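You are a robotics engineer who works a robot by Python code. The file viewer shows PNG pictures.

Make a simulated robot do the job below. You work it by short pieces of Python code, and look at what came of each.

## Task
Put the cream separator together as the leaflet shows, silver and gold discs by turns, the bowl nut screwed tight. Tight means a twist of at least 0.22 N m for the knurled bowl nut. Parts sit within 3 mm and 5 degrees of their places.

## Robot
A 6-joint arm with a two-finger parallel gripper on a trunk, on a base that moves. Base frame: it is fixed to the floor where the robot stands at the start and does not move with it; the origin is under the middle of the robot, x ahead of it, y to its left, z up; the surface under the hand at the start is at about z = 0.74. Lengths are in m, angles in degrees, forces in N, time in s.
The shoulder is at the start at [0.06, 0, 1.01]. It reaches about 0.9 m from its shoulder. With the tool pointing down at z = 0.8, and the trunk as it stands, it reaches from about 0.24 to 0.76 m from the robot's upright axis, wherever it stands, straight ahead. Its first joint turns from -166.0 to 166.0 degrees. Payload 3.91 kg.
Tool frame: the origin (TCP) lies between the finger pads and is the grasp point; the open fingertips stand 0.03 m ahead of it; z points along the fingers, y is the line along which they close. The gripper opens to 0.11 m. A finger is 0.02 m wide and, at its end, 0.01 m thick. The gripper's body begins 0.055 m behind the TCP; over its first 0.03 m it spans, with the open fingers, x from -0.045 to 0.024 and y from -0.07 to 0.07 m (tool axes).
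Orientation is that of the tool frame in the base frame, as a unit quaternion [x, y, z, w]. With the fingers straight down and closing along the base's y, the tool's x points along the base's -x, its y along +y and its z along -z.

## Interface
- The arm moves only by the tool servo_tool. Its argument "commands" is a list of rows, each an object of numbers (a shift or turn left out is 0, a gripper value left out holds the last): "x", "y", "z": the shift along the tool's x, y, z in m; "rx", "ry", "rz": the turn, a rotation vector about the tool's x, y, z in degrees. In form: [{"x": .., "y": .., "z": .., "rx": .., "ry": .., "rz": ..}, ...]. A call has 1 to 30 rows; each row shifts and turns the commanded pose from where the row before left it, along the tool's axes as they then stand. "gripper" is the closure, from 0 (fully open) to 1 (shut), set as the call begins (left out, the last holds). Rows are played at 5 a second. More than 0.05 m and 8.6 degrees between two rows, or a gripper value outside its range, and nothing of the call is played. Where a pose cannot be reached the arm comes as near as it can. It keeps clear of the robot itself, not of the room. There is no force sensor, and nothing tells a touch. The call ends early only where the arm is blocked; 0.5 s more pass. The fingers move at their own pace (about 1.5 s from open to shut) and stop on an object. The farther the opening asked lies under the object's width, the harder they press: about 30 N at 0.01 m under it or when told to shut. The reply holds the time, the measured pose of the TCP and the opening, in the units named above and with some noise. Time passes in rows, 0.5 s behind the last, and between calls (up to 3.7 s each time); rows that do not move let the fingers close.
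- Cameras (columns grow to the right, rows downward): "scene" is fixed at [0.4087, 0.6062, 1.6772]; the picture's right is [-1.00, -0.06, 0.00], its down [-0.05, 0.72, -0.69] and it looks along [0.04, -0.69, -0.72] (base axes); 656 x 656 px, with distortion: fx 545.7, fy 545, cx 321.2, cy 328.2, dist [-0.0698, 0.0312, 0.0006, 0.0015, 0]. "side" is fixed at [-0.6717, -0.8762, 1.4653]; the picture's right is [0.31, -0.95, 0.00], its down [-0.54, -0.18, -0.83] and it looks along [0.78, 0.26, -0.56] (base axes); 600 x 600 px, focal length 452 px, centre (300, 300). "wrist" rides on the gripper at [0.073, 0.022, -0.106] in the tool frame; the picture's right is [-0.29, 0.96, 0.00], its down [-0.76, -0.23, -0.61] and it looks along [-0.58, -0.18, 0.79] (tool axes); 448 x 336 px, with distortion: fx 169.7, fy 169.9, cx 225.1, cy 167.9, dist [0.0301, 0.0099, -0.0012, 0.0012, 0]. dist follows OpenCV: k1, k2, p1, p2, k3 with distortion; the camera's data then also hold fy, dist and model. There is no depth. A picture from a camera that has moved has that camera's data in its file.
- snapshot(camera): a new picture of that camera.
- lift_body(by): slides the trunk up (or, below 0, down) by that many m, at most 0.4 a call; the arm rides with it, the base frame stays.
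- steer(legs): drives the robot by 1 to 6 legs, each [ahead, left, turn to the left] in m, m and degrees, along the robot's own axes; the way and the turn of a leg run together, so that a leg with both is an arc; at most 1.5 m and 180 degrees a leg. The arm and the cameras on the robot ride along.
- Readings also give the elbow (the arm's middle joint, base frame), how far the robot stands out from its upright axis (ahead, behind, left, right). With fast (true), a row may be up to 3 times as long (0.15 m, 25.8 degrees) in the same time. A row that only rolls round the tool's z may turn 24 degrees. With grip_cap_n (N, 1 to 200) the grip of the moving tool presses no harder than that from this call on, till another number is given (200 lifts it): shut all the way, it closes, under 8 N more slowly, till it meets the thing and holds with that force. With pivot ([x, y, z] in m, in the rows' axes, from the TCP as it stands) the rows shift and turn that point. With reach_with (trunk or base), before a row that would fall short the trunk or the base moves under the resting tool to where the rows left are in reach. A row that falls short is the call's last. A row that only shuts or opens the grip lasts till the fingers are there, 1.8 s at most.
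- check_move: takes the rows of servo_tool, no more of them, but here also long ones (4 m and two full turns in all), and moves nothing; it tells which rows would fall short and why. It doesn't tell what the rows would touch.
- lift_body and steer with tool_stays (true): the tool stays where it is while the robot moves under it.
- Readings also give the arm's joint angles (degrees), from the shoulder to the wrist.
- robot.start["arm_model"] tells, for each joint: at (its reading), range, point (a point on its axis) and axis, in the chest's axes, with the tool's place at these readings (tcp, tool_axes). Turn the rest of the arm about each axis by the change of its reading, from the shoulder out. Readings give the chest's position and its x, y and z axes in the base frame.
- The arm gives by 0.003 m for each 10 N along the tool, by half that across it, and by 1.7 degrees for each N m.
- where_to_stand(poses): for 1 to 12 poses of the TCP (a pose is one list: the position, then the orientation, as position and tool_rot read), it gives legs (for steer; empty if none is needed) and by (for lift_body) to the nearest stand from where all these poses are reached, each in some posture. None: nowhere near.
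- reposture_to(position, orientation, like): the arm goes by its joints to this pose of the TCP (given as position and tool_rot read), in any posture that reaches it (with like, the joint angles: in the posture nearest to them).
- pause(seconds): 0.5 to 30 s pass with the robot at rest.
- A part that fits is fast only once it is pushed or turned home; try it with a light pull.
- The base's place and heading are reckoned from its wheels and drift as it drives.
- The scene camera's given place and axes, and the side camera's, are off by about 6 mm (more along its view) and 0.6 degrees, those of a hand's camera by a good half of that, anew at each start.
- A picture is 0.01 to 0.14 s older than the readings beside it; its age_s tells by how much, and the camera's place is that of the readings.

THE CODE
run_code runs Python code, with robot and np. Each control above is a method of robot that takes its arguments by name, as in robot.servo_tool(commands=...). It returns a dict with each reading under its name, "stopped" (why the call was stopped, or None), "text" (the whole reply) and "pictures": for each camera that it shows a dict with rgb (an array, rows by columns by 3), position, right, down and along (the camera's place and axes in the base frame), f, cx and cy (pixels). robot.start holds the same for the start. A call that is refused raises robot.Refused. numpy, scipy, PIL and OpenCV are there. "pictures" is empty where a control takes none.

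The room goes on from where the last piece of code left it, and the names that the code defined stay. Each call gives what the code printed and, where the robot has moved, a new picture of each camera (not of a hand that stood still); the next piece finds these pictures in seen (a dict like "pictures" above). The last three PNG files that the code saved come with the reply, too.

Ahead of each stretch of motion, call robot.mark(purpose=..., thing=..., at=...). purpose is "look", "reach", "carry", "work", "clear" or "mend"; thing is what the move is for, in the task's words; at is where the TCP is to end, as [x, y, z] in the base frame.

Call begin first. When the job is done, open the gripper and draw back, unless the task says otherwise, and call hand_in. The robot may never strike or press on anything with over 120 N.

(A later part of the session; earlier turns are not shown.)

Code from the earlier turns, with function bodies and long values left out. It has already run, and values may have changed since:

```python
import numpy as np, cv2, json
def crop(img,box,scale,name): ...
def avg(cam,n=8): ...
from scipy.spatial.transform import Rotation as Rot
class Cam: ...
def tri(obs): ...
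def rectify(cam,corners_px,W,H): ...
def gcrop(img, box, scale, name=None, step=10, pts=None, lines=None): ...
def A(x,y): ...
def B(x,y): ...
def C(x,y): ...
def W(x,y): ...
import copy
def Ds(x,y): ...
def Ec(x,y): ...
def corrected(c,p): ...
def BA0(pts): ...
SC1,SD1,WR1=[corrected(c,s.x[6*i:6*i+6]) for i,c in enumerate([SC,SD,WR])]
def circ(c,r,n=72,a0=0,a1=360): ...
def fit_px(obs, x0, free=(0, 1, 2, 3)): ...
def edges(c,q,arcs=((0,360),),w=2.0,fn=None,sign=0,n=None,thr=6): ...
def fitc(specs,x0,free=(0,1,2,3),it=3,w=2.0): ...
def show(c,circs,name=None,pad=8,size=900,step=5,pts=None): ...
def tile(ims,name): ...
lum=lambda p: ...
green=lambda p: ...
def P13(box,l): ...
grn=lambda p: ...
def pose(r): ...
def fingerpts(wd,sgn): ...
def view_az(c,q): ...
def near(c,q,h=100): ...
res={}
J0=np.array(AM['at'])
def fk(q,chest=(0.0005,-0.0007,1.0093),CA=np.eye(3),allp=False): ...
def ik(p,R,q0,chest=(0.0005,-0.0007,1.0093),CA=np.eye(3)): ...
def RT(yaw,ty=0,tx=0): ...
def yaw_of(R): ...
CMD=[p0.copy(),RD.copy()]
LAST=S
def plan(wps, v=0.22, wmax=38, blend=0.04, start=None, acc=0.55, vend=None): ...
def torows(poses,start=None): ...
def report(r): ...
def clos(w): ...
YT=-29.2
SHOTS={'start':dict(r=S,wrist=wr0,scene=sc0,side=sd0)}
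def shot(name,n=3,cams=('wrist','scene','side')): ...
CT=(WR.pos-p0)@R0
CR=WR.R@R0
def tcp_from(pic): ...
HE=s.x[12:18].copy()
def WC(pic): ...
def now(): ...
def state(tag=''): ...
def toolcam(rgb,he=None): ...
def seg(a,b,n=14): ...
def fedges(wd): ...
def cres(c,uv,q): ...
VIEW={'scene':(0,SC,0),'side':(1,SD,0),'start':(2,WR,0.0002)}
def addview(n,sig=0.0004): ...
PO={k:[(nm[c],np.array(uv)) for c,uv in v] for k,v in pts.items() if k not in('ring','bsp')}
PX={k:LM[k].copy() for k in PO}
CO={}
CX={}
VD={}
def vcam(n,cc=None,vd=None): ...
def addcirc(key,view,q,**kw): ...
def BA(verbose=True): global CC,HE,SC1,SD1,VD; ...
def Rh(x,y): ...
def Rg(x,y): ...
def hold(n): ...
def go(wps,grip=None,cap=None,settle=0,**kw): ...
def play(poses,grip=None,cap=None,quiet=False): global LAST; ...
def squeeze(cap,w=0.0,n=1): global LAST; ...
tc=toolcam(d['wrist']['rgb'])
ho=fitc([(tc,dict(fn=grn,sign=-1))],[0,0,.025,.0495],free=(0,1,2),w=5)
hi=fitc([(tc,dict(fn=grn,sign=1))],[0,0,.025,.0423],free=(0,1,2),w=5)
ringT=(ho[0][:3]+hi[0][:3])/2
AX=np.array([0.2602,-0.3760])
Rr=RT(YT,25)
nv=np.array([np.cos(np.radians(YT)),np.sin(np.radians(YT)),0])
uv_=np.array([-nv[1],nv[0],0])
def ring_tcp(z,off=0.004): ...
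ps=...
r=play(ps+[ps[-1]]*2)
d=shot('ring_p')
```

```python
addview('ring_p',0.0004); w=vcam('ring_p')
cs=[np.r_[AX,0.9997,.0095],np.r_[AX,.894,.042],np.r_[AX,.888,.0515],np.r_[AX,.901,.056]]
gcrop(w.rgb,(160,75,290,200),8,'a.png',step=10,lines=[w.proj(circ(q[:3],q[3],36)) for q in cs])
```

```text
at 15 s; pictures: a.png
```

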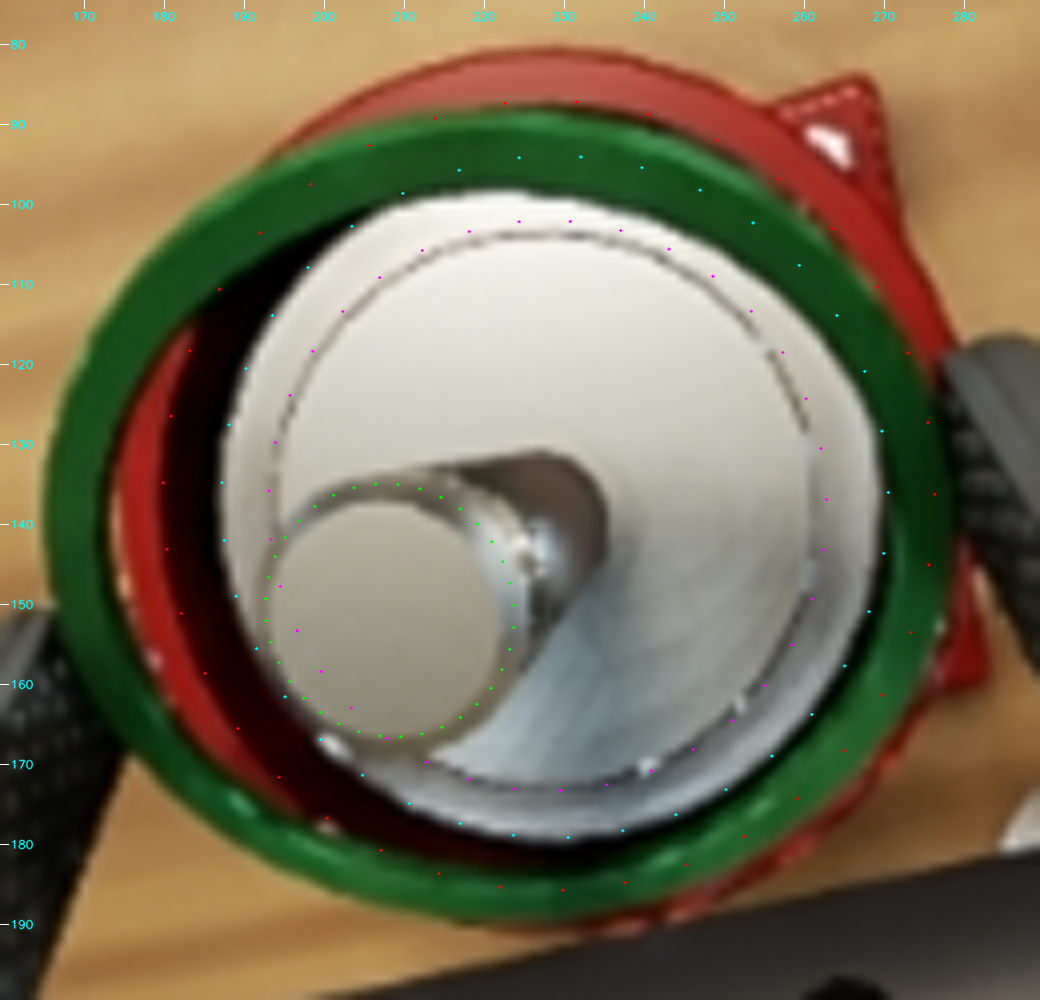

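```python
def P8(l): return np.array([[160+(x+.5)/8-.5,75+(y+.5)/8-.5] for x,y in l])
CO['plat']=[('ring_p',P8([(275,500),(300,385),(380,285),(470,240),(550,233),(650,255),(740,320),(795,400),(810,440),(795,620),(740,705),(648,767),(560,790),(480,780)])),
 ('scene',P13((375,205),[(313,665),(345,580),(420,535),(700,568),(770,630),(795,700),(750,790),(660,836),(560,842),(430,805),(345,735)])),
 ('start',P13((160,65),[(260,560),(295,420),(400,330),(520,308),(660,345),(770,460),(797,580),(770,730),(690,815),(580,848),(300,700)]))]
CX['plat']=np.r_[AX,.894,.0415]
CO['hin']=[('scene',P13((375,205),[(236,640),(262,540),(350,480),(450,452),(700,482),(820,565),(884,680),(850,780),(720,845),(580,856),(420,822),(300,745)])),
 ('start',P13((160,65),[(150,520),(200,350),(330,235),(500,195),(680,245),(820,380),(890,570),(860,770),(740,905),(580,945),(290,830),(190,690)])),
 ('ring_p',P8([(196,335),(172,410),(162,490),(170,580),(200,665),(240,730),(500,103),(570,103),(650,120),(720,152),(790,205)]))]
CX['hin']=np.r_[AX,.901,.056]
addcirc('flange','ring_p',np.r_[AX,.888,.0515],sign=-1,arcs=((-170,-10),),w=2)
addcirc('flange','start',np.r_[AX,.888,.0515],sign=-1,arcs=((0,280),),w=2)
CO['sptop']=[('ring_p',P8([(270,615),(285,560),(330,513),(385,499),(440,513),(485,560),(503,620),(490,680),(445,725),(385,738),(325,720),(283,675)])),
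 ('start',P13((160,65),[(355,900),(380,850),(430,833),(490,855),(515,910),(495,965),(445,990),(380,965)]))]
CX['sptop']=np.r_[AX,1.0,.009]
PO['spindle'].append(('ring_p',P8([(386,618)])[0]))
for k in('g4','s2','s4'):
    addcirc(k+'_h','scene',res[k][0],sign=1,w=2)
addcirc('g4_h','side',res['g4'][0],sign=1,w=2)
for k in('g1','g4','s2'): addcirc(k+'_h','ring_p',CX[k+'_h'],sign=1,w=2.5)
BA()
for k in('plat','hin','flange','sptop','g1_h','g4_h','s2_h','s3_h','ring_o'): print(k,CX[k].round(4))
for k in('spindle','dist'): print(k,PX[k].round(4))
tc=toolcam(d['wrist']['rgb'])
ho=fitc([(toolcam(SHOTS['ring_l']['wrist']['rgb']),dict(fn=grn,sign=-1))],[0,0,.025,.0495],free=(0,1,2),w=5); print(ho[:2])
ho=fitc([(tc,dict(fn=grn,sign=-1))],[0,0,.025,.0495],free=(0,1,2),w=5); print(ho[:2])
hi=fitc([(tc,dict(fn=grn,sign=1))],[0,0,.025,.0423],free=(0,1,2),w=5); print(hi[:2])
```

```text
flange ring_p [ 0.2602 -0.3766  0.888   0.0511] 0.38 30
flange start [ 0.2608 -0.3767  0.888   0.0513] 0.13 56
g4_h scene [-0.0054 -0.5916  0.7677  0.0148] 0.1 72
s2_h scene [ 0.3946 -0.1214  0.7661  0.0148] 0.14 72
s4_h scene [ 0.5095 -0.1377  0.765   0.0147] 0.19 72
g4_h side [-0.0084 -0.596   0.7677  0.0144] 0.13 72
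g1_h ring_p [ 0.2092 -0.163   0.7633  0.0148] 0.13 57
g4_h ring_p [-0.003  -0.5925  0.7677  0.0142] 0.11 72
s2_h ring_p [ 0.3937 -0.1237  0.7661  0.0147] 0.15 72
[ 0.17  0.04 -0.  ] [-3.2 -5.3 12.5]
[-0.16 -0.24 -0.18] [2.2 1.8 1.4]
[-0.08 -0.02 -0.17] [ 2.5 -1.3  0.9]
cost 79.05688090824646 1982 {'start': [-0.1, -0.0, -0.0], 'ring_h': [1.0, -0.3, 0.5], 'ring_g': [-0.2, 0.1, -0.4], 'ring_p': [0.3, 0.2, 0.1]}
fingers [[-0.0, -0.1], [0.7, 0.1], [-0.6, -0.2], [0.1, 0.5]]
plat [ 0.2605 -0.3768  0.8922  0.0417]
hin [ 0.2597 -0.3764  0.8997  0.0559]
flange [ 0.2604 -0.3766  0.8874  0.0513]
sptop [ 0.2608 -0.3767  0.9987  0.0092]
g1_h [ 0.21   -0.1629  0.7639  0.0147]
g4_h [-0.0064 -0.5948  0.7644  0.0145]
s2_h [ 0.3948 -0.1224  0.7647  0.0148]
s3_h [ 0.4162 -0.0189  0.7641  0.0144]
ring_o [0.652  0.168  0.7542 0.0494]
spindle [ 0.2606 -0.3764  0.9989]
dist [0.5297 0.0724 0.8193]
(array([-0.00202446, -0.00040303,  0.02560263,  0.0495    ]), np.float64(0.3521733437982523))
(array([-0.00179264, -0.00017135,  0.02522793,  0.0495    ]), np.float64(0.409963704852189))
(array([-0.00097688,  0.00020286,  0.02559311,  0.0423    ]), np.float64(0.38077695379071436))
at 15 s; pictures: none, as the robot has not moved
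```

```python
AX=np.array([0.2605,-0.3766]); ringT=np.array([-0.0014,0,0.0254])
p,R=now(); err=p-CMD[0]+VD['ring_p']
t=ring_tcp(0.9108,0.005)-err*[1,1,0]
r=go([(t,None)],v=0.05,settle=2)
p,R=state(); print('ring centre',(p+R@ringT).round(4), 'off n,u',((p+R@ringT-np.r_[AX,0])@nv).round(4),((p+R@ringT-np.r_[AX,0])@uv_).round(4))
d=shot('ring_d',cams=('wrist',))
gcrop(d['wrist']['rgb'],(140,70,310,205),5,'a.png',step=10)
```

```text
t 16.4 pos [ 0.2712 -0.3853  0.9356] err mm [-0.7 -1.5  1.2] rot err [0.11 0.03 0.23] w 0.0982 J [56.1, 42.9, 0.0, 73.3, -11.0, 86.5, -24.2] chest [0.0013, -0.0003, 1.0095] 
 cam-tcp [ 0.2698 -0.3854  0.9362] err [-2.  -1.6  1.7] rot [ 0.24 -0.1   0.14]
ring centre [ 0.2616 -0.3807  0.9125] off n,u 0.0029 -0.003
at 16 s; pictures: scene, wrist, side, a.png
```

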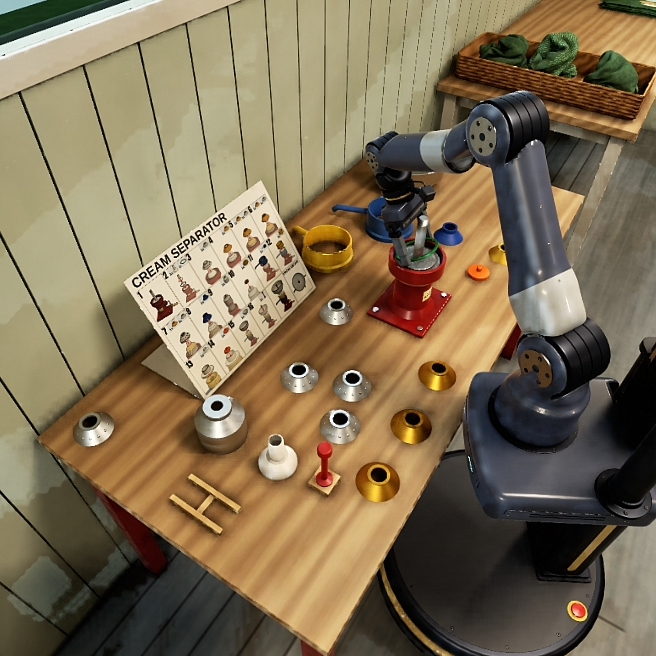

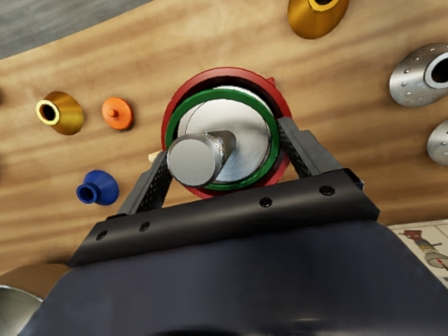

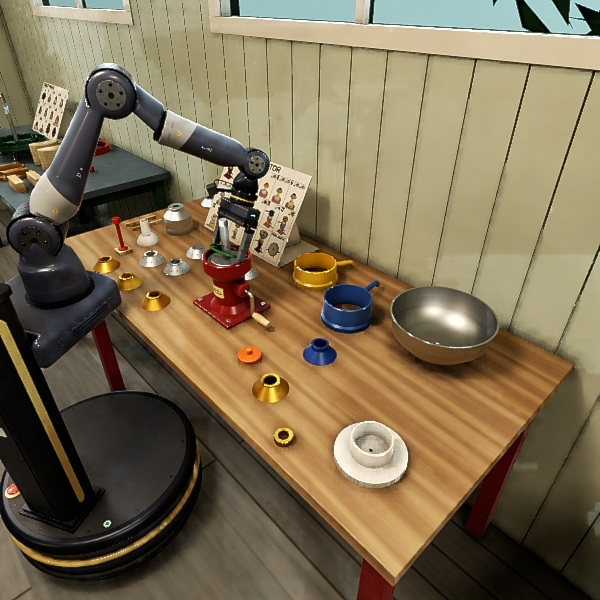

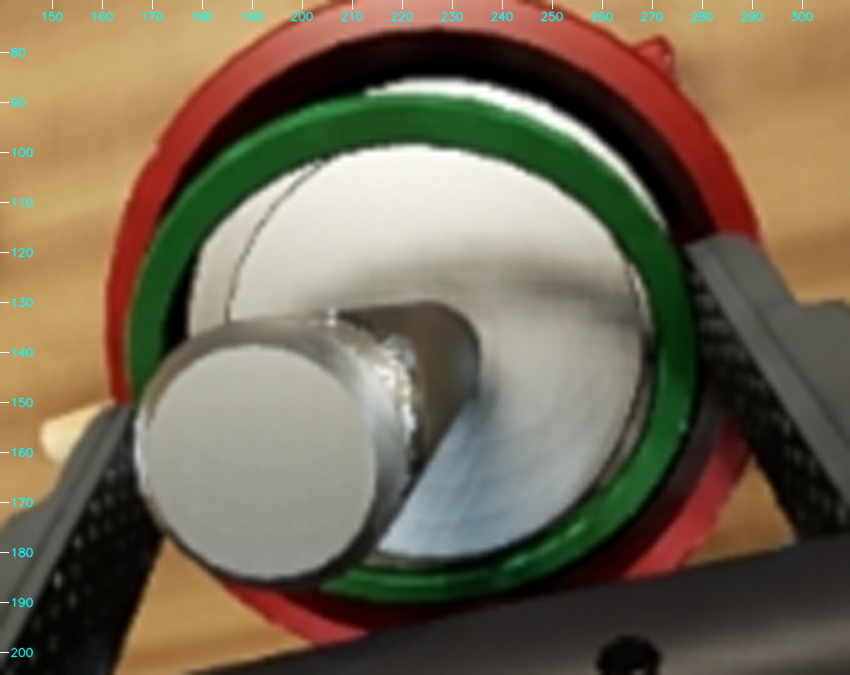

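```python
w=WC(d['wrist'])
def P5(l): return np.array([[140+(x+.5)/5-.5,70+(y+.5)/5-.5] for x,y in l])
print('sptop',fit_px([(w,P5([(146,455),(165,390),(205,357),(255,345),(310,360),(355,400),(376,465),(362,525),(320,567),(265,581),(205,562),(163,515)]))],CX['sptop'],free=(0,1,3)))
print('plat',fit_px([(w,P5([(231,310),(243,250),(275,200),(325,160),(625,260),(640,310),(642,370),(627,430),(595,482),(540,530),(470,557),(420,559),(380,552)]))],CX['plat'],free=(0,1,3)))
print('hin',fitc([(w,dict(arcs=((90,200),),sign=1,fn=lambda p:p[:,0]))],CX['hin'],free=(0,1),w=3)[:2])
print('g4',fitc([(w,dict(sign=1))],CX['g4_h'],free=(0,1,3),w=3)[:2],CX['g4_h'])
tc=toolcam(d['wrist']['rgb'])
print(fitc([(tc,dict(fn=grn,sign=-1,arcs=((-60,200),)))],[0,0,.025,.0495],free=(0,1,2),w=5)[:2])
print('fk',fk(LAST['joint angles'],np.array(LAST['chest position']),np.array(LAST['chest axes']).T)[0].round(4),fk(SHOTS['ring_p']['r']['joint angles'],np.array(LAST['chest position']),np.array(LAST['chest axes']).T)[0].round(4))
```

```text
sptop (array([ 0.25797966, -0.3776317 ,  0.9987152 ,  0.0092202 ]), np.float64(0.17536021432344093))
plat (array([ 0.25800569, -0.37717795,  0.89221061,  0.0418434 ]), np.float64(0.32602169091031713))
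hin (array([ 0.25729082, -0.37648084,  0.89966434,  0.0559264 ]), np.float64(0.25202292463494136))
g4 (array([-0.0085749 , -0.59461539,  0.764445  ,  0.01450439]), np.float64(0.13974540922642936)) [-0.00643952 -0.59483867  0.764445    0.01448103]
(array([-0.00138984, -0.00048605,  0.02397347,  0.0495    ]), np.float64(0.48271987493546237))
fk [ 0.2723 -0.3843  0.9355] [ 0.2734 -0.3812  0.9748]
at 16 s; pictures: none, as the robot has not moved
```

```python
r=go([(CMD[0]+uv_*0.0013,None)],v=0.02)
robot.mark(purpose='clear',thing='green sealing ring',at=[0.27,-0.38,1.07])
squeeze(12,0.11,n=2)
d=shot('ring_r',cams=('wrist',))
gcrop(d['wrist']['rgb'],(140,70,310,205),5,'a.png',step=10)
```

```text
t 17.0 pos [ 0.2717 -0.3839  0.9355] err mm [-0.8 -1.2  1.1] rot err [0.09 0.03 0.12] w 0.0982 J [56.0, 42.6, 0.0, 73.6, -11.0, 86.4, -24.1] chest [0.0013, -0.0002, 1.0095] 
t 17.7 pos [ 0.2717 -0.3837  0.9358] err mm [-0.8 -1.   1.4] rot err [0.09 0.03 0.12] w 0.1101 J [56.0, 42.8, 0.0, 73.4, -11.0, 86.5, -24.1] chest [0.0013, -0.0003, 1.0095]
at 18 s; pictures: scene, wrist, side, a.png
```

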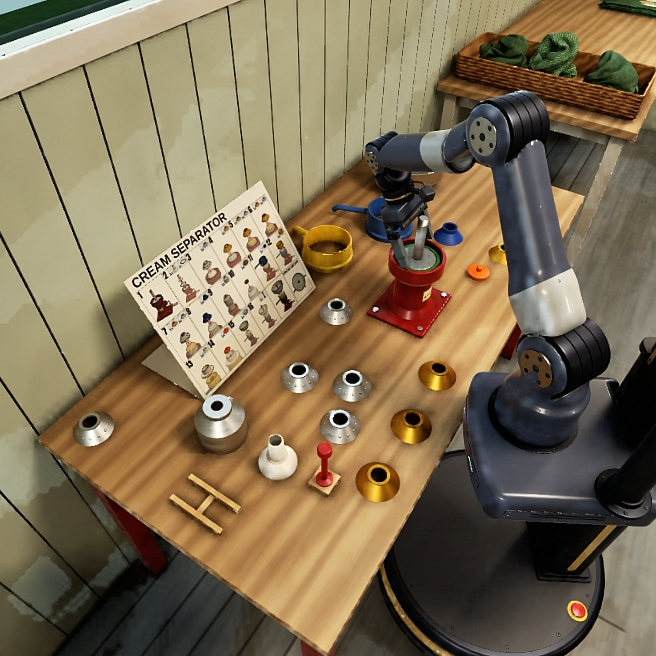

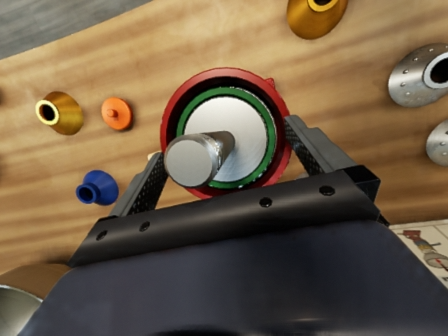

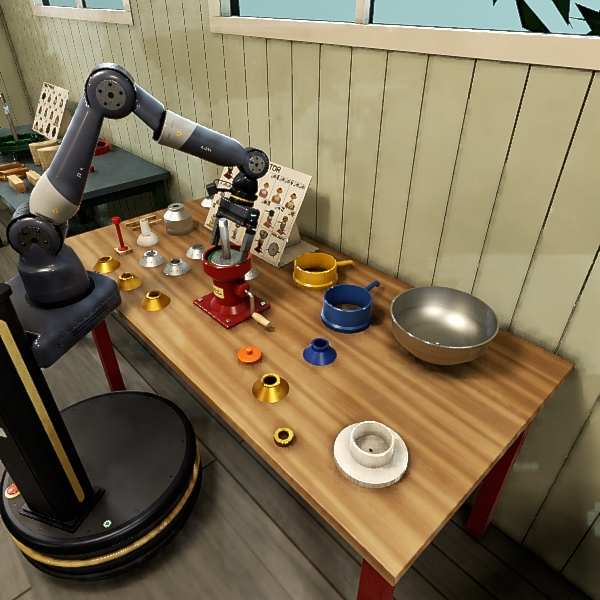

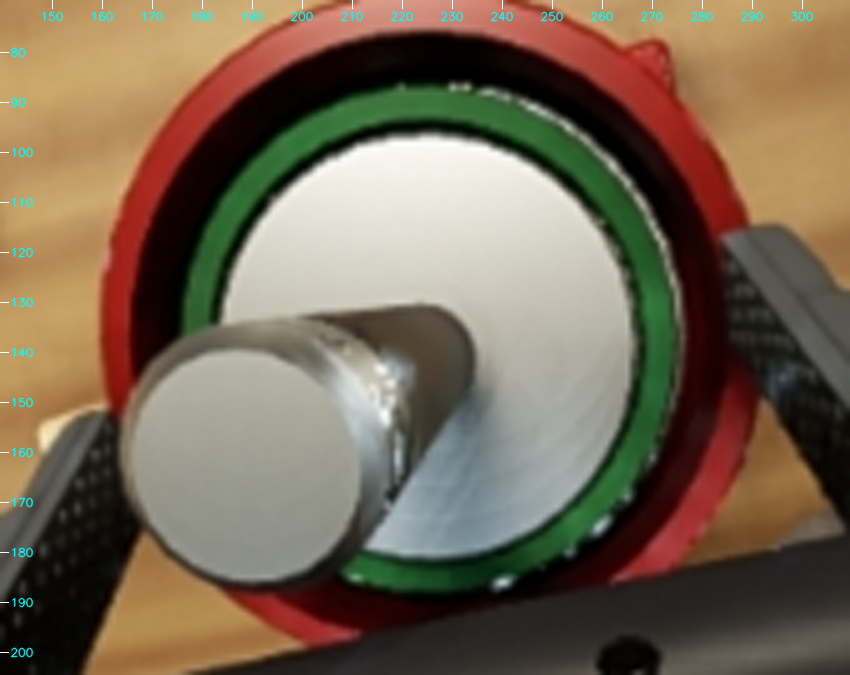

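```python
d=shot('ring_r',n=4)
def withrgb(c,pic): o=copy.copy(c); o.rgb=pic['rgb']; return o
a=withrgb(SC1,d['scene']); b=withrgb(SD1,d['side'])
cs=[np.r_[AX,0.8925,.0425],np.r_[AX,0.8925,.049]]
tile([gcrop(a.rgb,(385,232,450,280),12,step=5,lines=[a.proj(circ(q[:3],q[3],24)) for q in cs]),gcrop(b.rgb,(198,238,254,275),14,step=5,lines=[b.proj(circ(q[:3],q[3],24)) for q in cs])],'a.png')
w=WC(d['wrist'])
def P5(l): return np.array([[140+(x+.5)/5-.5,70+(y+.5)/5-.5] for x,y in l])
print('sptop',fit_px([(w,P5([(132,465),(150,397),(190,362),(243,349),(297,365),(342,408),(361,470),(347,530),(305,572),(250,585),(190,565),(148,520)]))],CX['sptop'],free=(0,1,3)))
print(fitc([(w,dict(fn=grn,sign=-1,arcs=((-20,250),)))],[*AX,.891,.0495],free=(0,1,2),w=4)[:2])
```

```text
sptop (array([ 0.25967575, -0.37742677,  0.9987152 ,  0.00945198]), np.float64(0.1812891591084695))
(array([ 0.25898599, -0.37697666,  0.89364651,  0.0495    ]), np.float64(0.2954905103757185))
at 18 s; pictures: a.png
```

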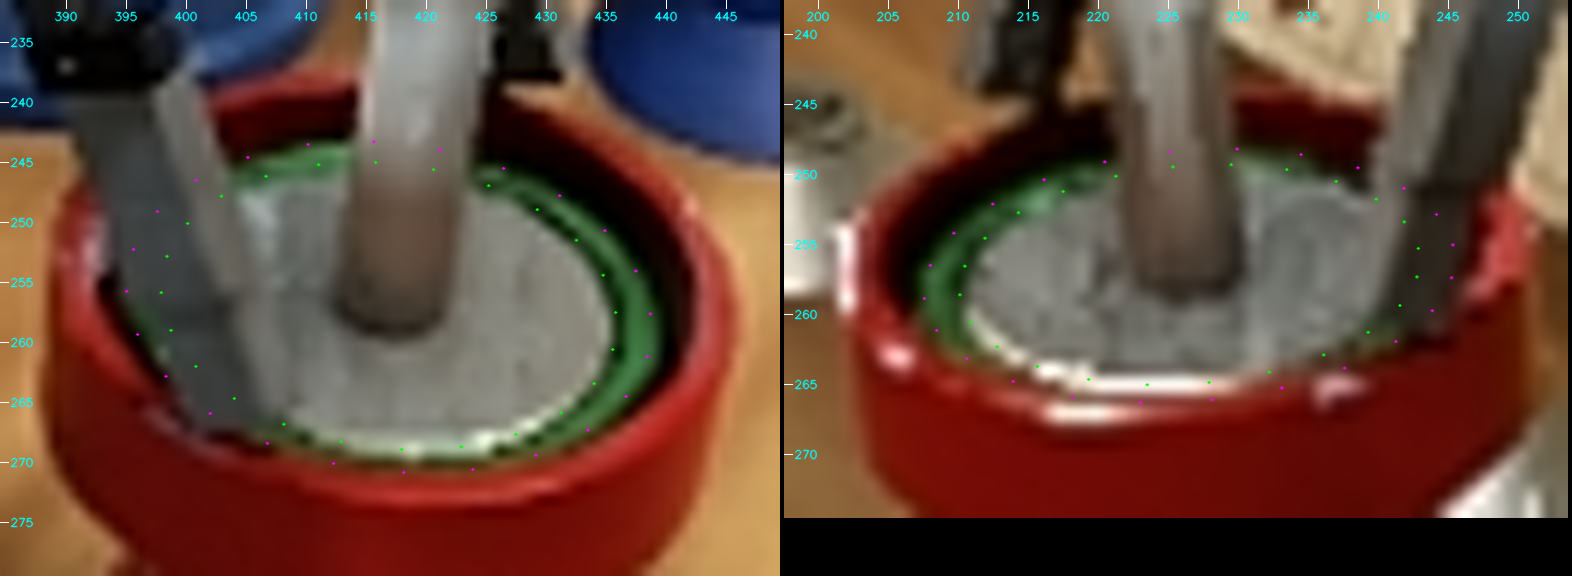

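```python
def best(d):
    r=d['r']; p1,R1=pose(r); p2,R2=tcp_from(d['wrist']); p3,R3=fk(r['joint angles'],np.array(r['chest position']),np.array(r['chest axes']).T)
    p=(p1+p2+p3)/3; R=Rot.from_matrix([R1,R2,R3]).mean().as_matrix()
    return p,R
def shot(name,n=3,cams=('wrist','scene','side')):
    d=dict(r=LAST,cmd=(CMD[0].copy(),CMD[1].copy()))
    for c in cams: d[c]=avg(c,n)[0]
    SHOTS[name]=d; return d
def nomcam(d):
    p,R=best(d); pic=dict(d['wrist']); pic['position']=p+R@CT; M=CR@R.T; pic['right'],pic['down'],pic['along']=M
    return Cam(pic)
def WB(d): return corrected(nomcam(d),HE)
def addview(n,sig=0.0006): VIEW[n]=(2,nomcam(SHOTS[n]),sig)
for n,sg in(('ring_h',.0015),('ring_g',.0008),('ring_p',.0006)): addview(n,sg)
DP=PX['dist'].copy()
robot.mark(purpose='reach',thing='white distributor',at=[DP[0],DP[1],0.824])
ps=plan([(CMD[0]+[0,0,0.05],None),([0.275,-0.37,1.075],RT(YT,15)),([0.49,0.01,0.99],RT(YT)),([DP[0],DP[1],0.93],None),([DP[0],DP[1],0.875],None)])
play(ps[:6],quiet=True) if False else None
r=play(ps+[ps[-1]]*2,grip=clos(0.06),cap=20)
d=shot('dist_h'); w=WB(d); print(best(d)[0]-CMD[0])
gcrop(w.rgb,(150,50,300,190),6,'a.png',step=10,lines=[w.proj(circ(DP,.0137,36)),w.proj(circ([DP[0],DP[1],.739],.038,36))])
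```

```text
t 22.6 pos [0.5311 0.0716 0.8764] err mm [ 1.4 -0.8  1.4] rot err [0.14 0.08 0.02] w 0.0599 J [-8.5, 41.7, 0.0, 83.9, 0.1, 54.5, 37.7] chest [0.0011, 0.0012, 1.0105] 
[ 0.00109131 -0.00123802  0.00173574]
at 23 s; pictures: scene, wrist, side, a.png
```

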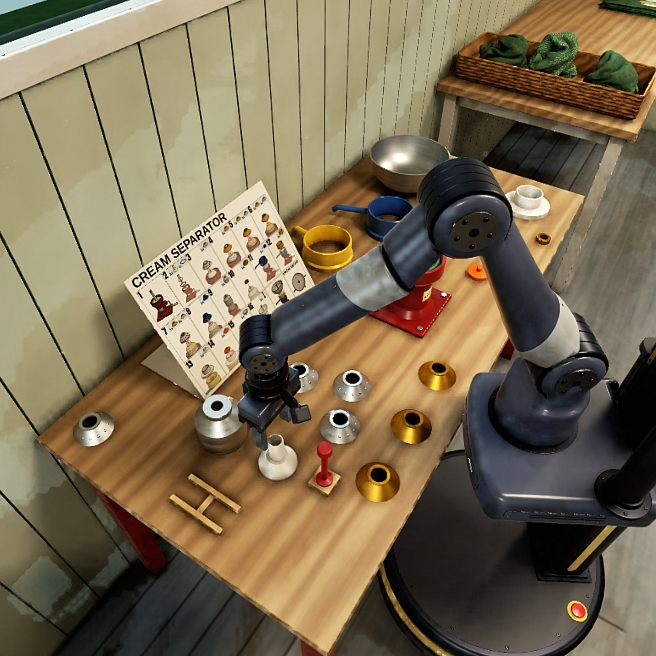

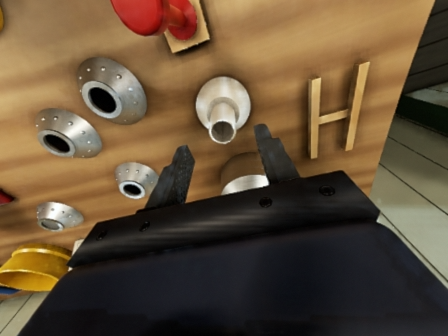

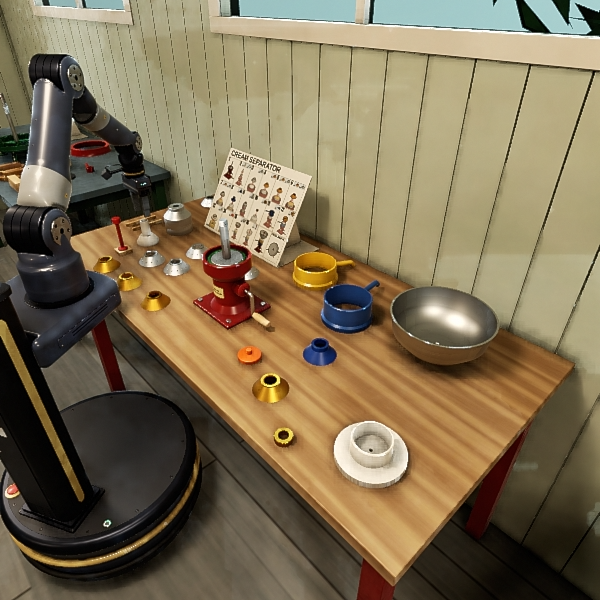

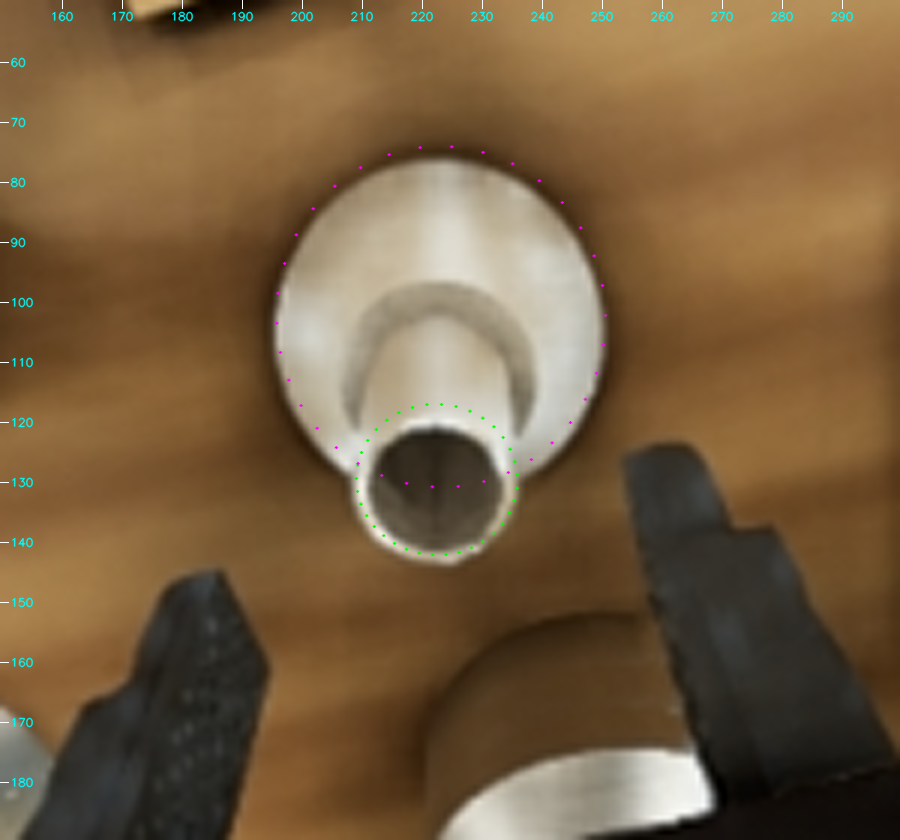

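```python
addview('dist_h')
addcirc('dmouth','dist_h',np.r_[DP+[.001,-.001,0],.0112],sign=1,w=3)
addcirc('dmouth','scene',np.r_[DP,.0112],sign=1,w=1.5)
addcirc('dmouth','ring_h',np.r_[DP,.0112],sign=1,w=3)
addcirc('drim','dist_h',np.r_[DP[:2],.741,.0375],sign=-1,w=3,arcs=near(vcam('dist_h'),DP,130))
addcirc('drim','scene',np.r_[DP[:2],.741,.0375],sign=-1,w=2,arcs=near(SC1,DP,130))
addcirc('drim','ring_h',np.r_[DP[:2],.741,.0375],sign=-1,w=3,arcs=near(vcam('ring_h'),DP,110))
for k in('s2','s3','s4'): addcirc(k+'_h','dist_h',CX[k+'_h'],sign=1,w=2.5)
BA()
for k in('dmouth','drim','plat','sptop','g1_h','g4_h','s2_h','s3_h','s4_h'): print(k,CX[k].round(4))
w=vcam('dist_h')
gcrop(w.rgb,(25,45,165,205),6,'a.png',step=10)
```

```text
dmouth dist_h [0.5305 0.0711 0.8193 0.0114] 0.15 72
dmouth scene [0.5306 0.0728 0.8193 0.0111] 0.13 72
dmouth ring_h [0.5312 0.0721 0.8193 0.0114] 0.2 63
drim dist_h [0.5311 0.0703 0.741  0.038 ] 0.19 52
drim scene [0.531  0.0716 0.741  0.0377] 0.22 52
drim ring_h [0.5317 0.073  0.741  0.0369] 0.46 40
s2_h dist_h [ 0.3939 -0.1238  0.7647  0.0148] 0.17 72
s3_h dist_h [ 0.4155 -0.0203  0.7641  0.0149] 0.12 72
s4_h dist_h [ 0.5134 -0.1778  0.7248  0.0203] 0.68 44
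[0.28 0.08 0.05] [-2.3 -7.9 12.3]
[-0.18 -0.25 -0.14] [2.1 1.6 1.9]
[-0.05 -0.07 -0.1 ] [ 2.3 -1.4  1.1]
cost 136.11561755552623 2524 {'start': [-0.0, 0.0, -0.0], 'ring_h': [0.1, -0.6, 0.3], 'ring_g': [0.4, -0.5, 0.0], 'ring_p': [0.2, -0.1, 0.2], 'dist_h': [-0.2, 0.5, -0.2]}
fingers [[-0.1, -0.2], [0.6, 0.1], [-0.5, -0.2], [0.1, 0.5]]
dmouth [0.5305 0.0715 0.8189 0.0114]
drim [0.5307 0.071  0.7403 0.0377]
plat [ 0.2605 -0.3765  0.8931  0.0416]
sptop [ 0.2607 -0.3762  0.9996  0.0091]
g1_h [ 0.21   -0.1632  0.7646  0.0147]
g4_h [-0.0059 -0.5949  0.7649  0.0145]
s2_h [ 0.3945 -0.1225  0.7654  0.0147]
s3_h [ 0.4158 -0.0193  0.7649  0.0147]
s4_h [ 0.5116 -0.156   0.7416  0.0165]
at 23 s; pictures: a.png
```

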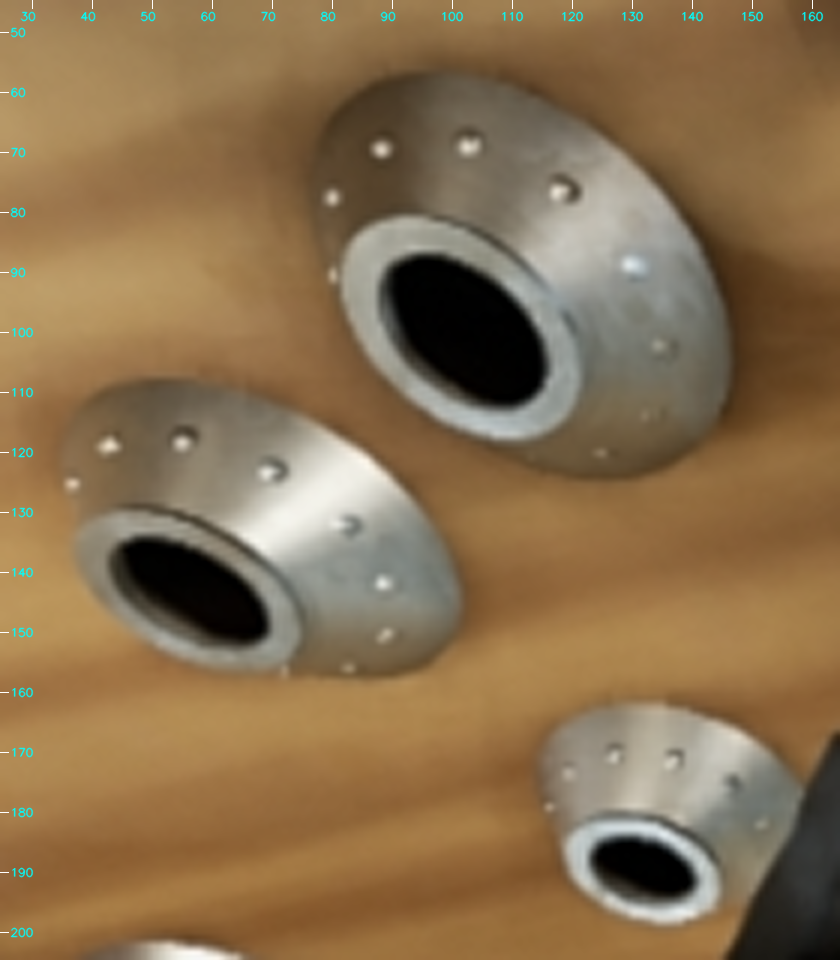

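```python
CX['s4_h']=np.array([0.5095,-0.138,0.765,0.0147]); addcirc('s4_h','dist_h',CX['s4_h'],sign=1,w=2.5); BA(False); print(CX['s4_h'].round(4),CX['sptop'].round(4),CX['plat'].round(4),CX['dmouth'].round(4))
r=go([([0.5296,0.0722,0.8225],None)],v=0.1)
r=squeeze(20)
d=shot('dist_g',cams=('wrist',)); tc=toolcam(d['wrist']['rgb'])
m=fitc([(tc,dict(sign=1))],[0,0,.005,.0114],free=(0,1,2),w=4); print(m[:2])
gcrop(tc.rgb,(170,80,280,200),6,'a.png',step=10,lines=[tc.proj(circ(m[0][:3],m[0][3],36))])
```

```text
s4_h dist_h [ 0.5089 -0.138   0.765   0.0143] 0.16 72
[ 0.5091 -0.1384  0.7645  0.0145] [ 0.2606 -0.3762  0.9996  0.0091] [ 0.2605 -0.3765  0.8931  0.0416] [0.5305 0.0717 0.8192 0.0114]
t 23.8 pos [0.5297 0.0724 0.8228] err mm [0.1 0.2 0.3] rot err [-0.05  0.25 -0.12] w 0.0599 J [-8.6, 47.5, 0.0, 85.1, 0.1, 47.5, 37.8] chest [0.0012, 0.0012, 1.0106] 
t 25.6 pos [0.5301 0.0727 0.8233] err mm [0.5 0.5 0.8] rot err [-0.11  0.03  0.02] w 0.0286 J [-8.7, 47.5, 0.0, 85.0, -0.1, 47.5, 38.0] chest [0.001, 0.0012, 1.0105] 
(array([-0.00042701, -0.0003356 ,  0.00438279,  0.0114    ]), np.float64(0.39985667273779774))
at 26 s; pictures: scene, wrist, side, a.png
```

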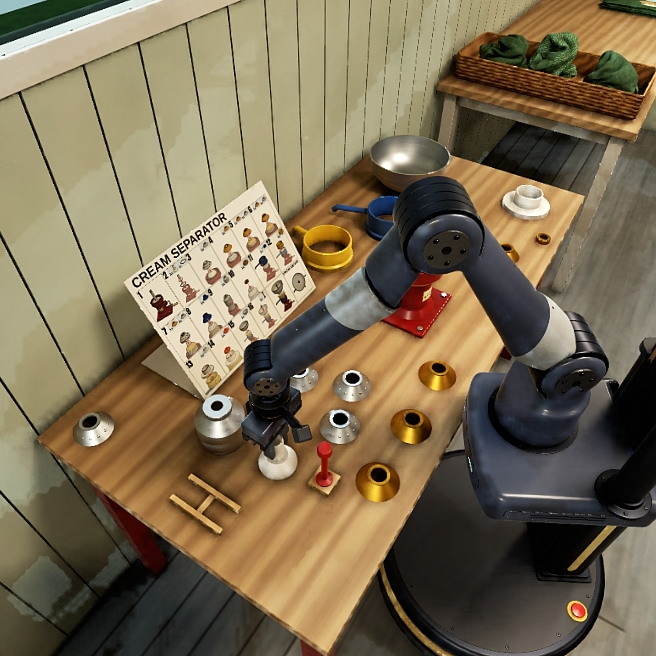

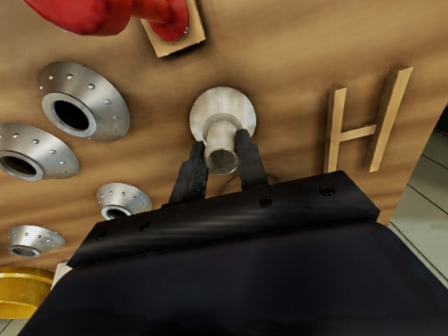

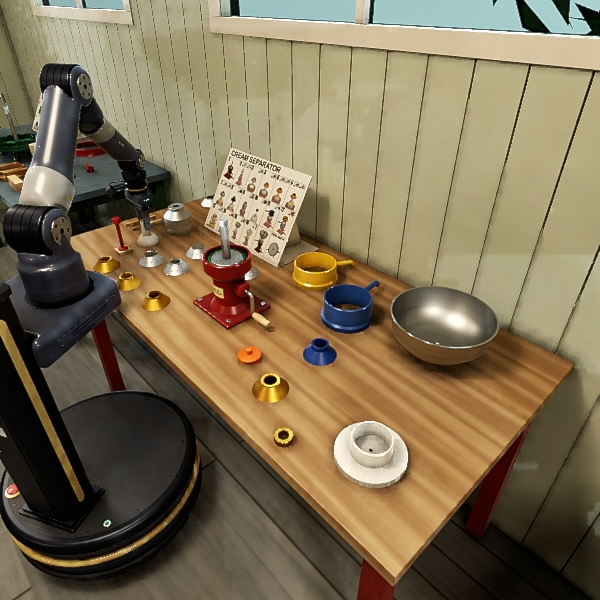

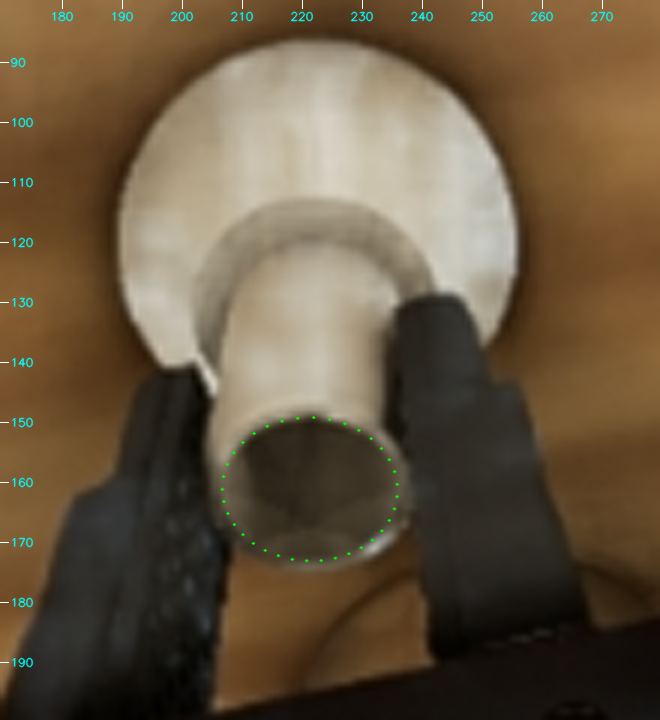

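```python
AX=np.array([0.2606,-0.3763])
robot.mark(purpose='carry',thing='white distributor',at=[AX[0],AX[1],0.977])
ps=plan([(CMD[0]+[0,0,0.09],None),([0.33,-0.26,1.115],None),([*AX,1.125],None),([*AX,1.093],None)],blend=0.06)
r=play(ps+[ps[-1]]*2)
d=shot('dist_p'); w=WB(d); print(best(d)[0]-CMD[0])
tc=toolcam(d['wrist']['rgb'])
m=fitc([(tc,dict(sign=1))],[0,0,.005,.0114],free=(0,1,2),w=4); print(m[:2])
cs=[np.r_[AX,.893,.0416],np.r_[AX,.9005,.056],np.r_[AX,.9005,.063]]
gcrop(w.rgb,(165,45,285,180),7,'a.png',step=10,lines=[w.proj(circ(q[:3],q[3],36)) for q in cs]+[tc.proj(circ([0,0,.083],.0377,36))])
```

```text
t 30.4 pos [ 0.26   -0.3799  1.0935] err mm [-0.6 -3.6  0.5] rot err [-0.11  0.03  0.02] w 0.0286 J [62.1, 20.0, 0.0, 75.8, -0.1, 84.1, -32.8] chest [-0.0007, -0.0008, 1.0093] 
[-0.00069992 -0.00289339  0.00017056]
(array([-0.00067502, -0.00034384,  0.00455512,  0.0114    ]), np.float64(0.11349955108186052))
at 30 s; pictures: scene, wrist, side, a.png
```

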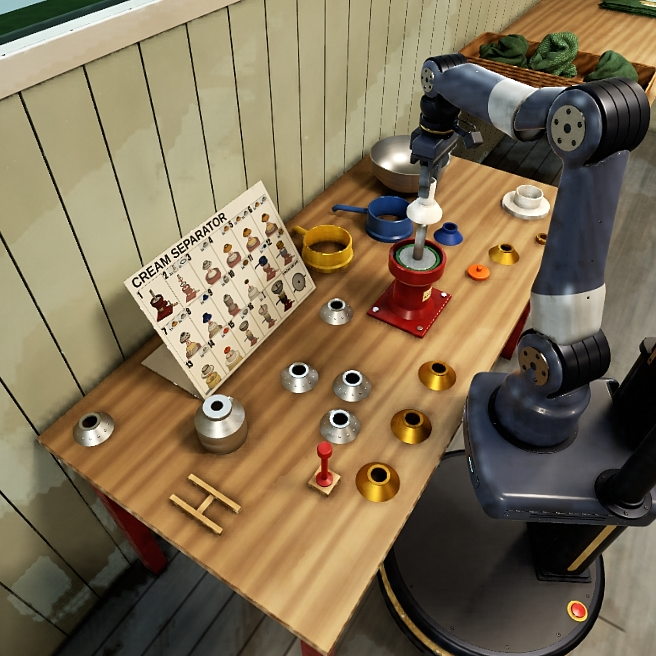

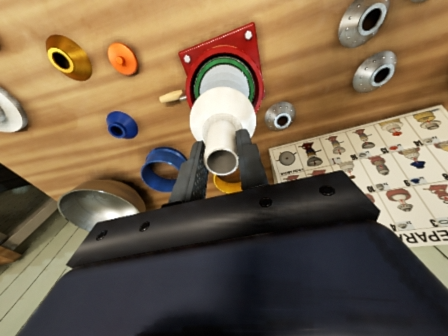

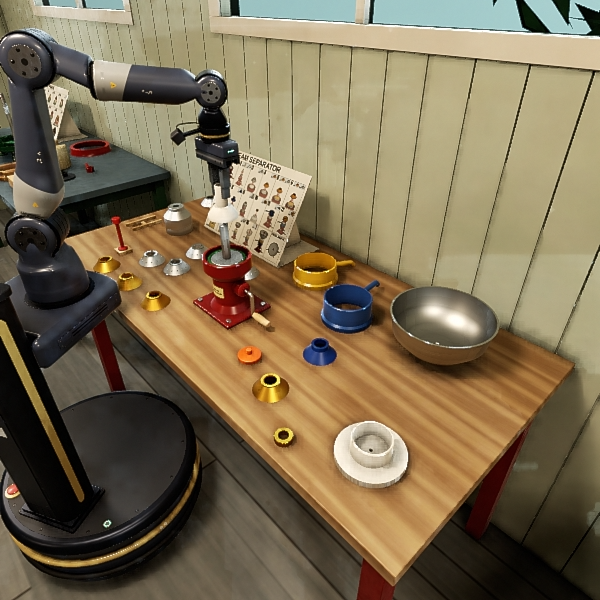

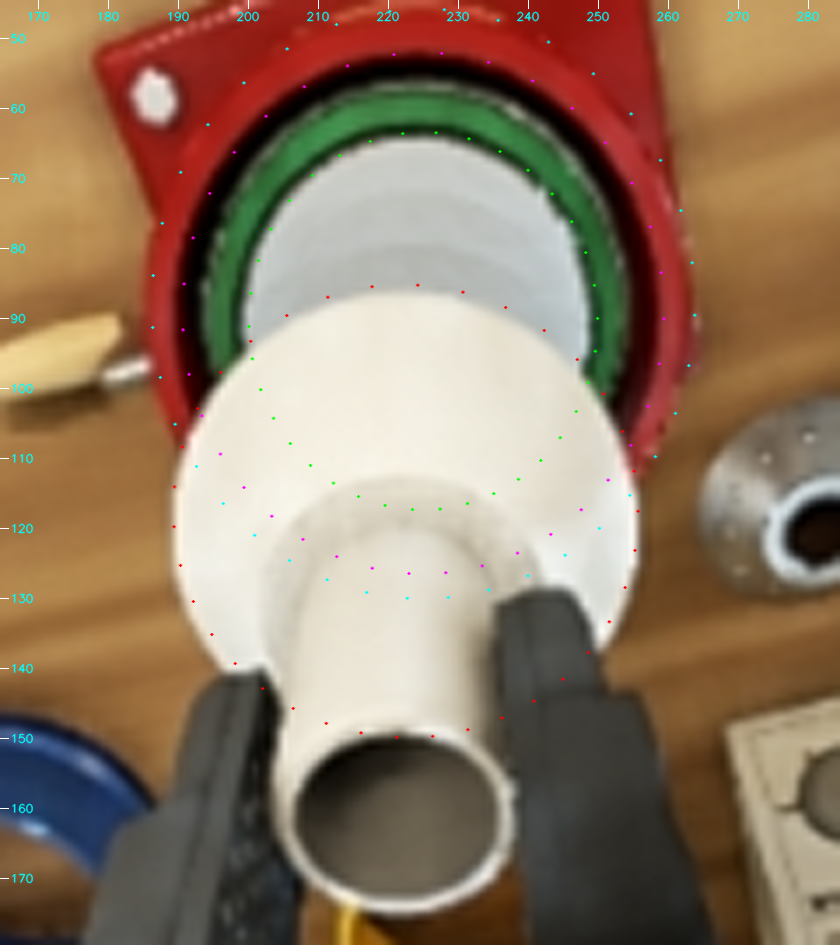

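```python
red=lambda p:p[:,0]
def seat_fit(w,h=100,pr=True,plat=True):
    out=[]
    if plat:
        a=fitc([(w,dict(sign=-1,arcs=near(w,AX,h)))],np.r_[AX,.893,.0416],free=(0,1,3),w=2.5); out.append(a[0])
        if pr: print('plat',a[0].round(4),round(a[1],2))
    a=fitc([(w,dict(sign=1,fn=red,arcs=near(w,AX,h+10)))],np.r_[AX,.9005,.056],free=(0,1,3),w=2.5); out.append(a[0])
    if pr: print('hin',a[0].round(4),round(a[1],2))
    return out
seat_fit(w)
for k in('g4_h','s2_h','s4_h','s1_h'): print(k,(fitc([(w,dict(sign=1))],CX[k],free=(0,1),w=2.5)[0]-CX[k]).round(4)[:2])
print('start view'); seat_fit(vcam('start'))
rim=fitc([(tc,dict(sign=-1,arcs=((-100,100),)))],[0,0,.083,.0377],free=(0,1,3),w=2.5); print(rim[:2])
p,R=best(d); print('bottom',p+R@rim[0][:3],'top',p+R@m[0][:3])
a=withrgb(SC1,d['scene']); b=withrgb(SD1,d['side'])
bot=p+R@rim[0][:3]
cs=[np.r_[bot,.0377],np.r_[AX,.985,.01],np.r_[AX,.95,.01]]
tile([show(c,cs,size=550) for c in(a,b)],'a.png')
for c in (a,b): print(fitc([(c,dict(sign=-1,arcs=near(c,AX,95),fn=lambda p:p[:,2]))],np.r_[bot,.0377],free=(0,1),w=2)[:2])
```

```text
plat [ 0.2598 -0.3778  0.893   0.0413] 0.17
hin [ 0.26   -0.3779  0.9005  0.0564] 0.12
g4_h [ 0.0002 -0.0012]
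s2_h [-0.0011 -0.002 ]
s4_h [-0.001  -0.0011]
s1_h [-0.0004 -0.001 ]
start view
plat [ 0.2602 -0.3763  0.893   0.0407] 0.17
hin [ 0.2598 -0.3758  0.9005  0.0561] 0.21
(array([-0.0014116 , -0.00066429,  0.083     ,  0.03796288]), np.float64(0.34040836471152697))
bottom [ 0.26071961 -0.38058726  1.01017165] top [ 0.26031626 -0.37983003  1.08861595]
(array([ 0.26088416, -0.37673577,  1.01017165,  0.0377    ]), np.float64(0.2626220395391072))
(array([ 0.25562561, -0.38258476,  1.01017165,  0.0377    ]), np.float64(0.7058813494610675))
at 30 s; pictures: a.png
```

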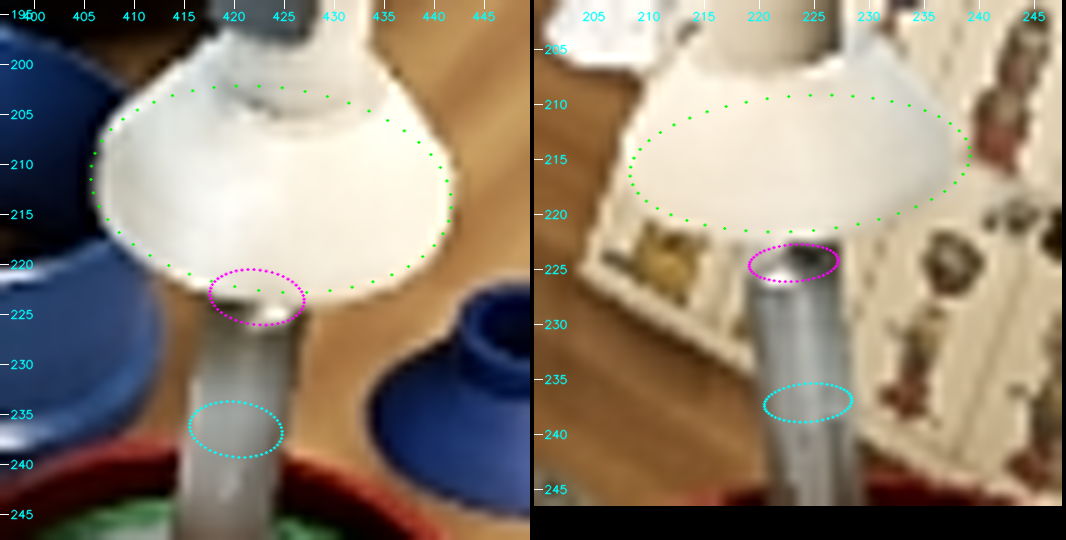

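```python
r=go([(CMD[0]+[0,0.0024,-0.005],None),(CMD[0]+[0,0.0024,-0.022],None)],v=0.04,settle=1)
d=shot('dist_p2',cams=('wrist',)); w=WB(d); p,R=best(d); print((p-CMD[0]).round(4))
o=seat_fit(w,h=85)
tc=toolcam(d['wrist']['rgb'])
m=fitc([(tc,dict(sign=1))],[0,0,.005,.0114],free=(0,1,2),w=4)
rim=fitc([(tc,dict(sign=-1,arcs=((-100,100),)))],[0,0,.083,.0377],free=(0,1,3),w=2.5); print(m[0].round(4),rim[0].round(4))
print('bottom',(p+R@rim[0][:3]).round(4),'top',(p+R@m[0][:3]).round(4))
```

```text
t 31.3 pos [ 0.2588 -0.3764  1.0712] err mm [-1.8 -2.5  0.2] rot err [-0.31 -0.27  0.02] w 0.0286 J [62.1, 20.1, 0.0, 79.5, 0.0, 80.0, -32.8] chest [-0.0006, -0.0009, 1.0094] 
[-0.0021 -0.0019  0.0006]
plat [ 0.2597 -0.3777  0.893   0.0415] 0.13
hin [ 0.2595 -0.3775  0.9005  0.0563] 0.09
[-0.0005 -0.0003  0.0042  0.0114] [-0.0017 -0.0009  0.083   0.038 ]
bottom [ 0.2599 -0.3779  0.9886] top [ 0.2588 -0.3764  1.0674]
at 31 s; pictures: scene, wrist, side
```

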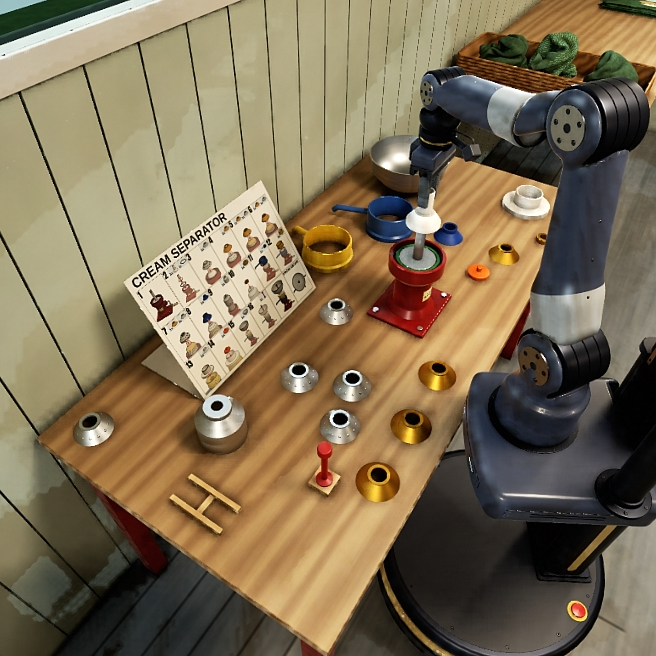

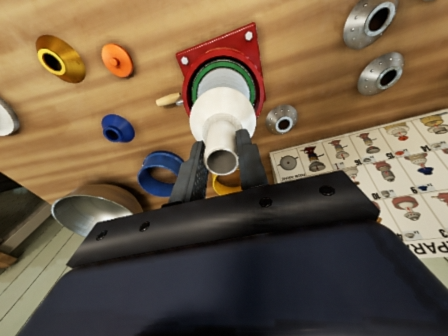

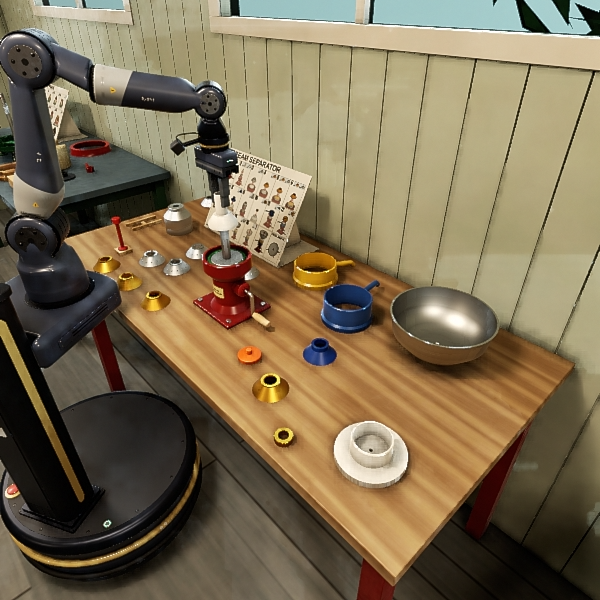

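```python
r=go([([CMD[0][0]+0.0005,CMD[0][1]-0.0005,0.9775],None)],v=0.06,settle=1,vend=(0.03,0.01))
d=shot('dist_d'); w=WB(d); p,R=best(d); print((p-CMD[0]).round(4))
tc=toolcam(d['wrist']['rgb'])
rim=fitc([(tc,dict(sign=-1,arcs=((-100,100),)))],[0,0,.083,.0377],free=(0,1,3),w=2.5); print(rim[0].round(4))
a=withrgb(SC1,d['scene']); b=withrgb(SD1,d['side'])
cs=[np.r_[AX,.894,.0377],np.r_[AX,.973,.014]]
tile([gcrop(w.rgb,(165,65,285,215),4,step=10,lines=[tc.proj(circ([0,0,.0045],.0114,24))])]+[show(c,cs,size=550) for c in(a,b)],'a.png')
```

```text
t 33.3 pos [ 0.2607 -0.3762  0.9778] err mm [-0.4 -1.8  0.3] rot err [-0.11  0.03 -0.12] w 0.0286 J [61.8, 25.9, 0.0, 88.6, -0.1, 65.4, -32.5] chest [-0.001, -0.001, 1.0094] 
[-0.0011 -0.0014  0.001 ]
[-0.004  -0.0001  0.083   0.0398]
at 33 s; pictures: scene, wrist, side, a.png
```

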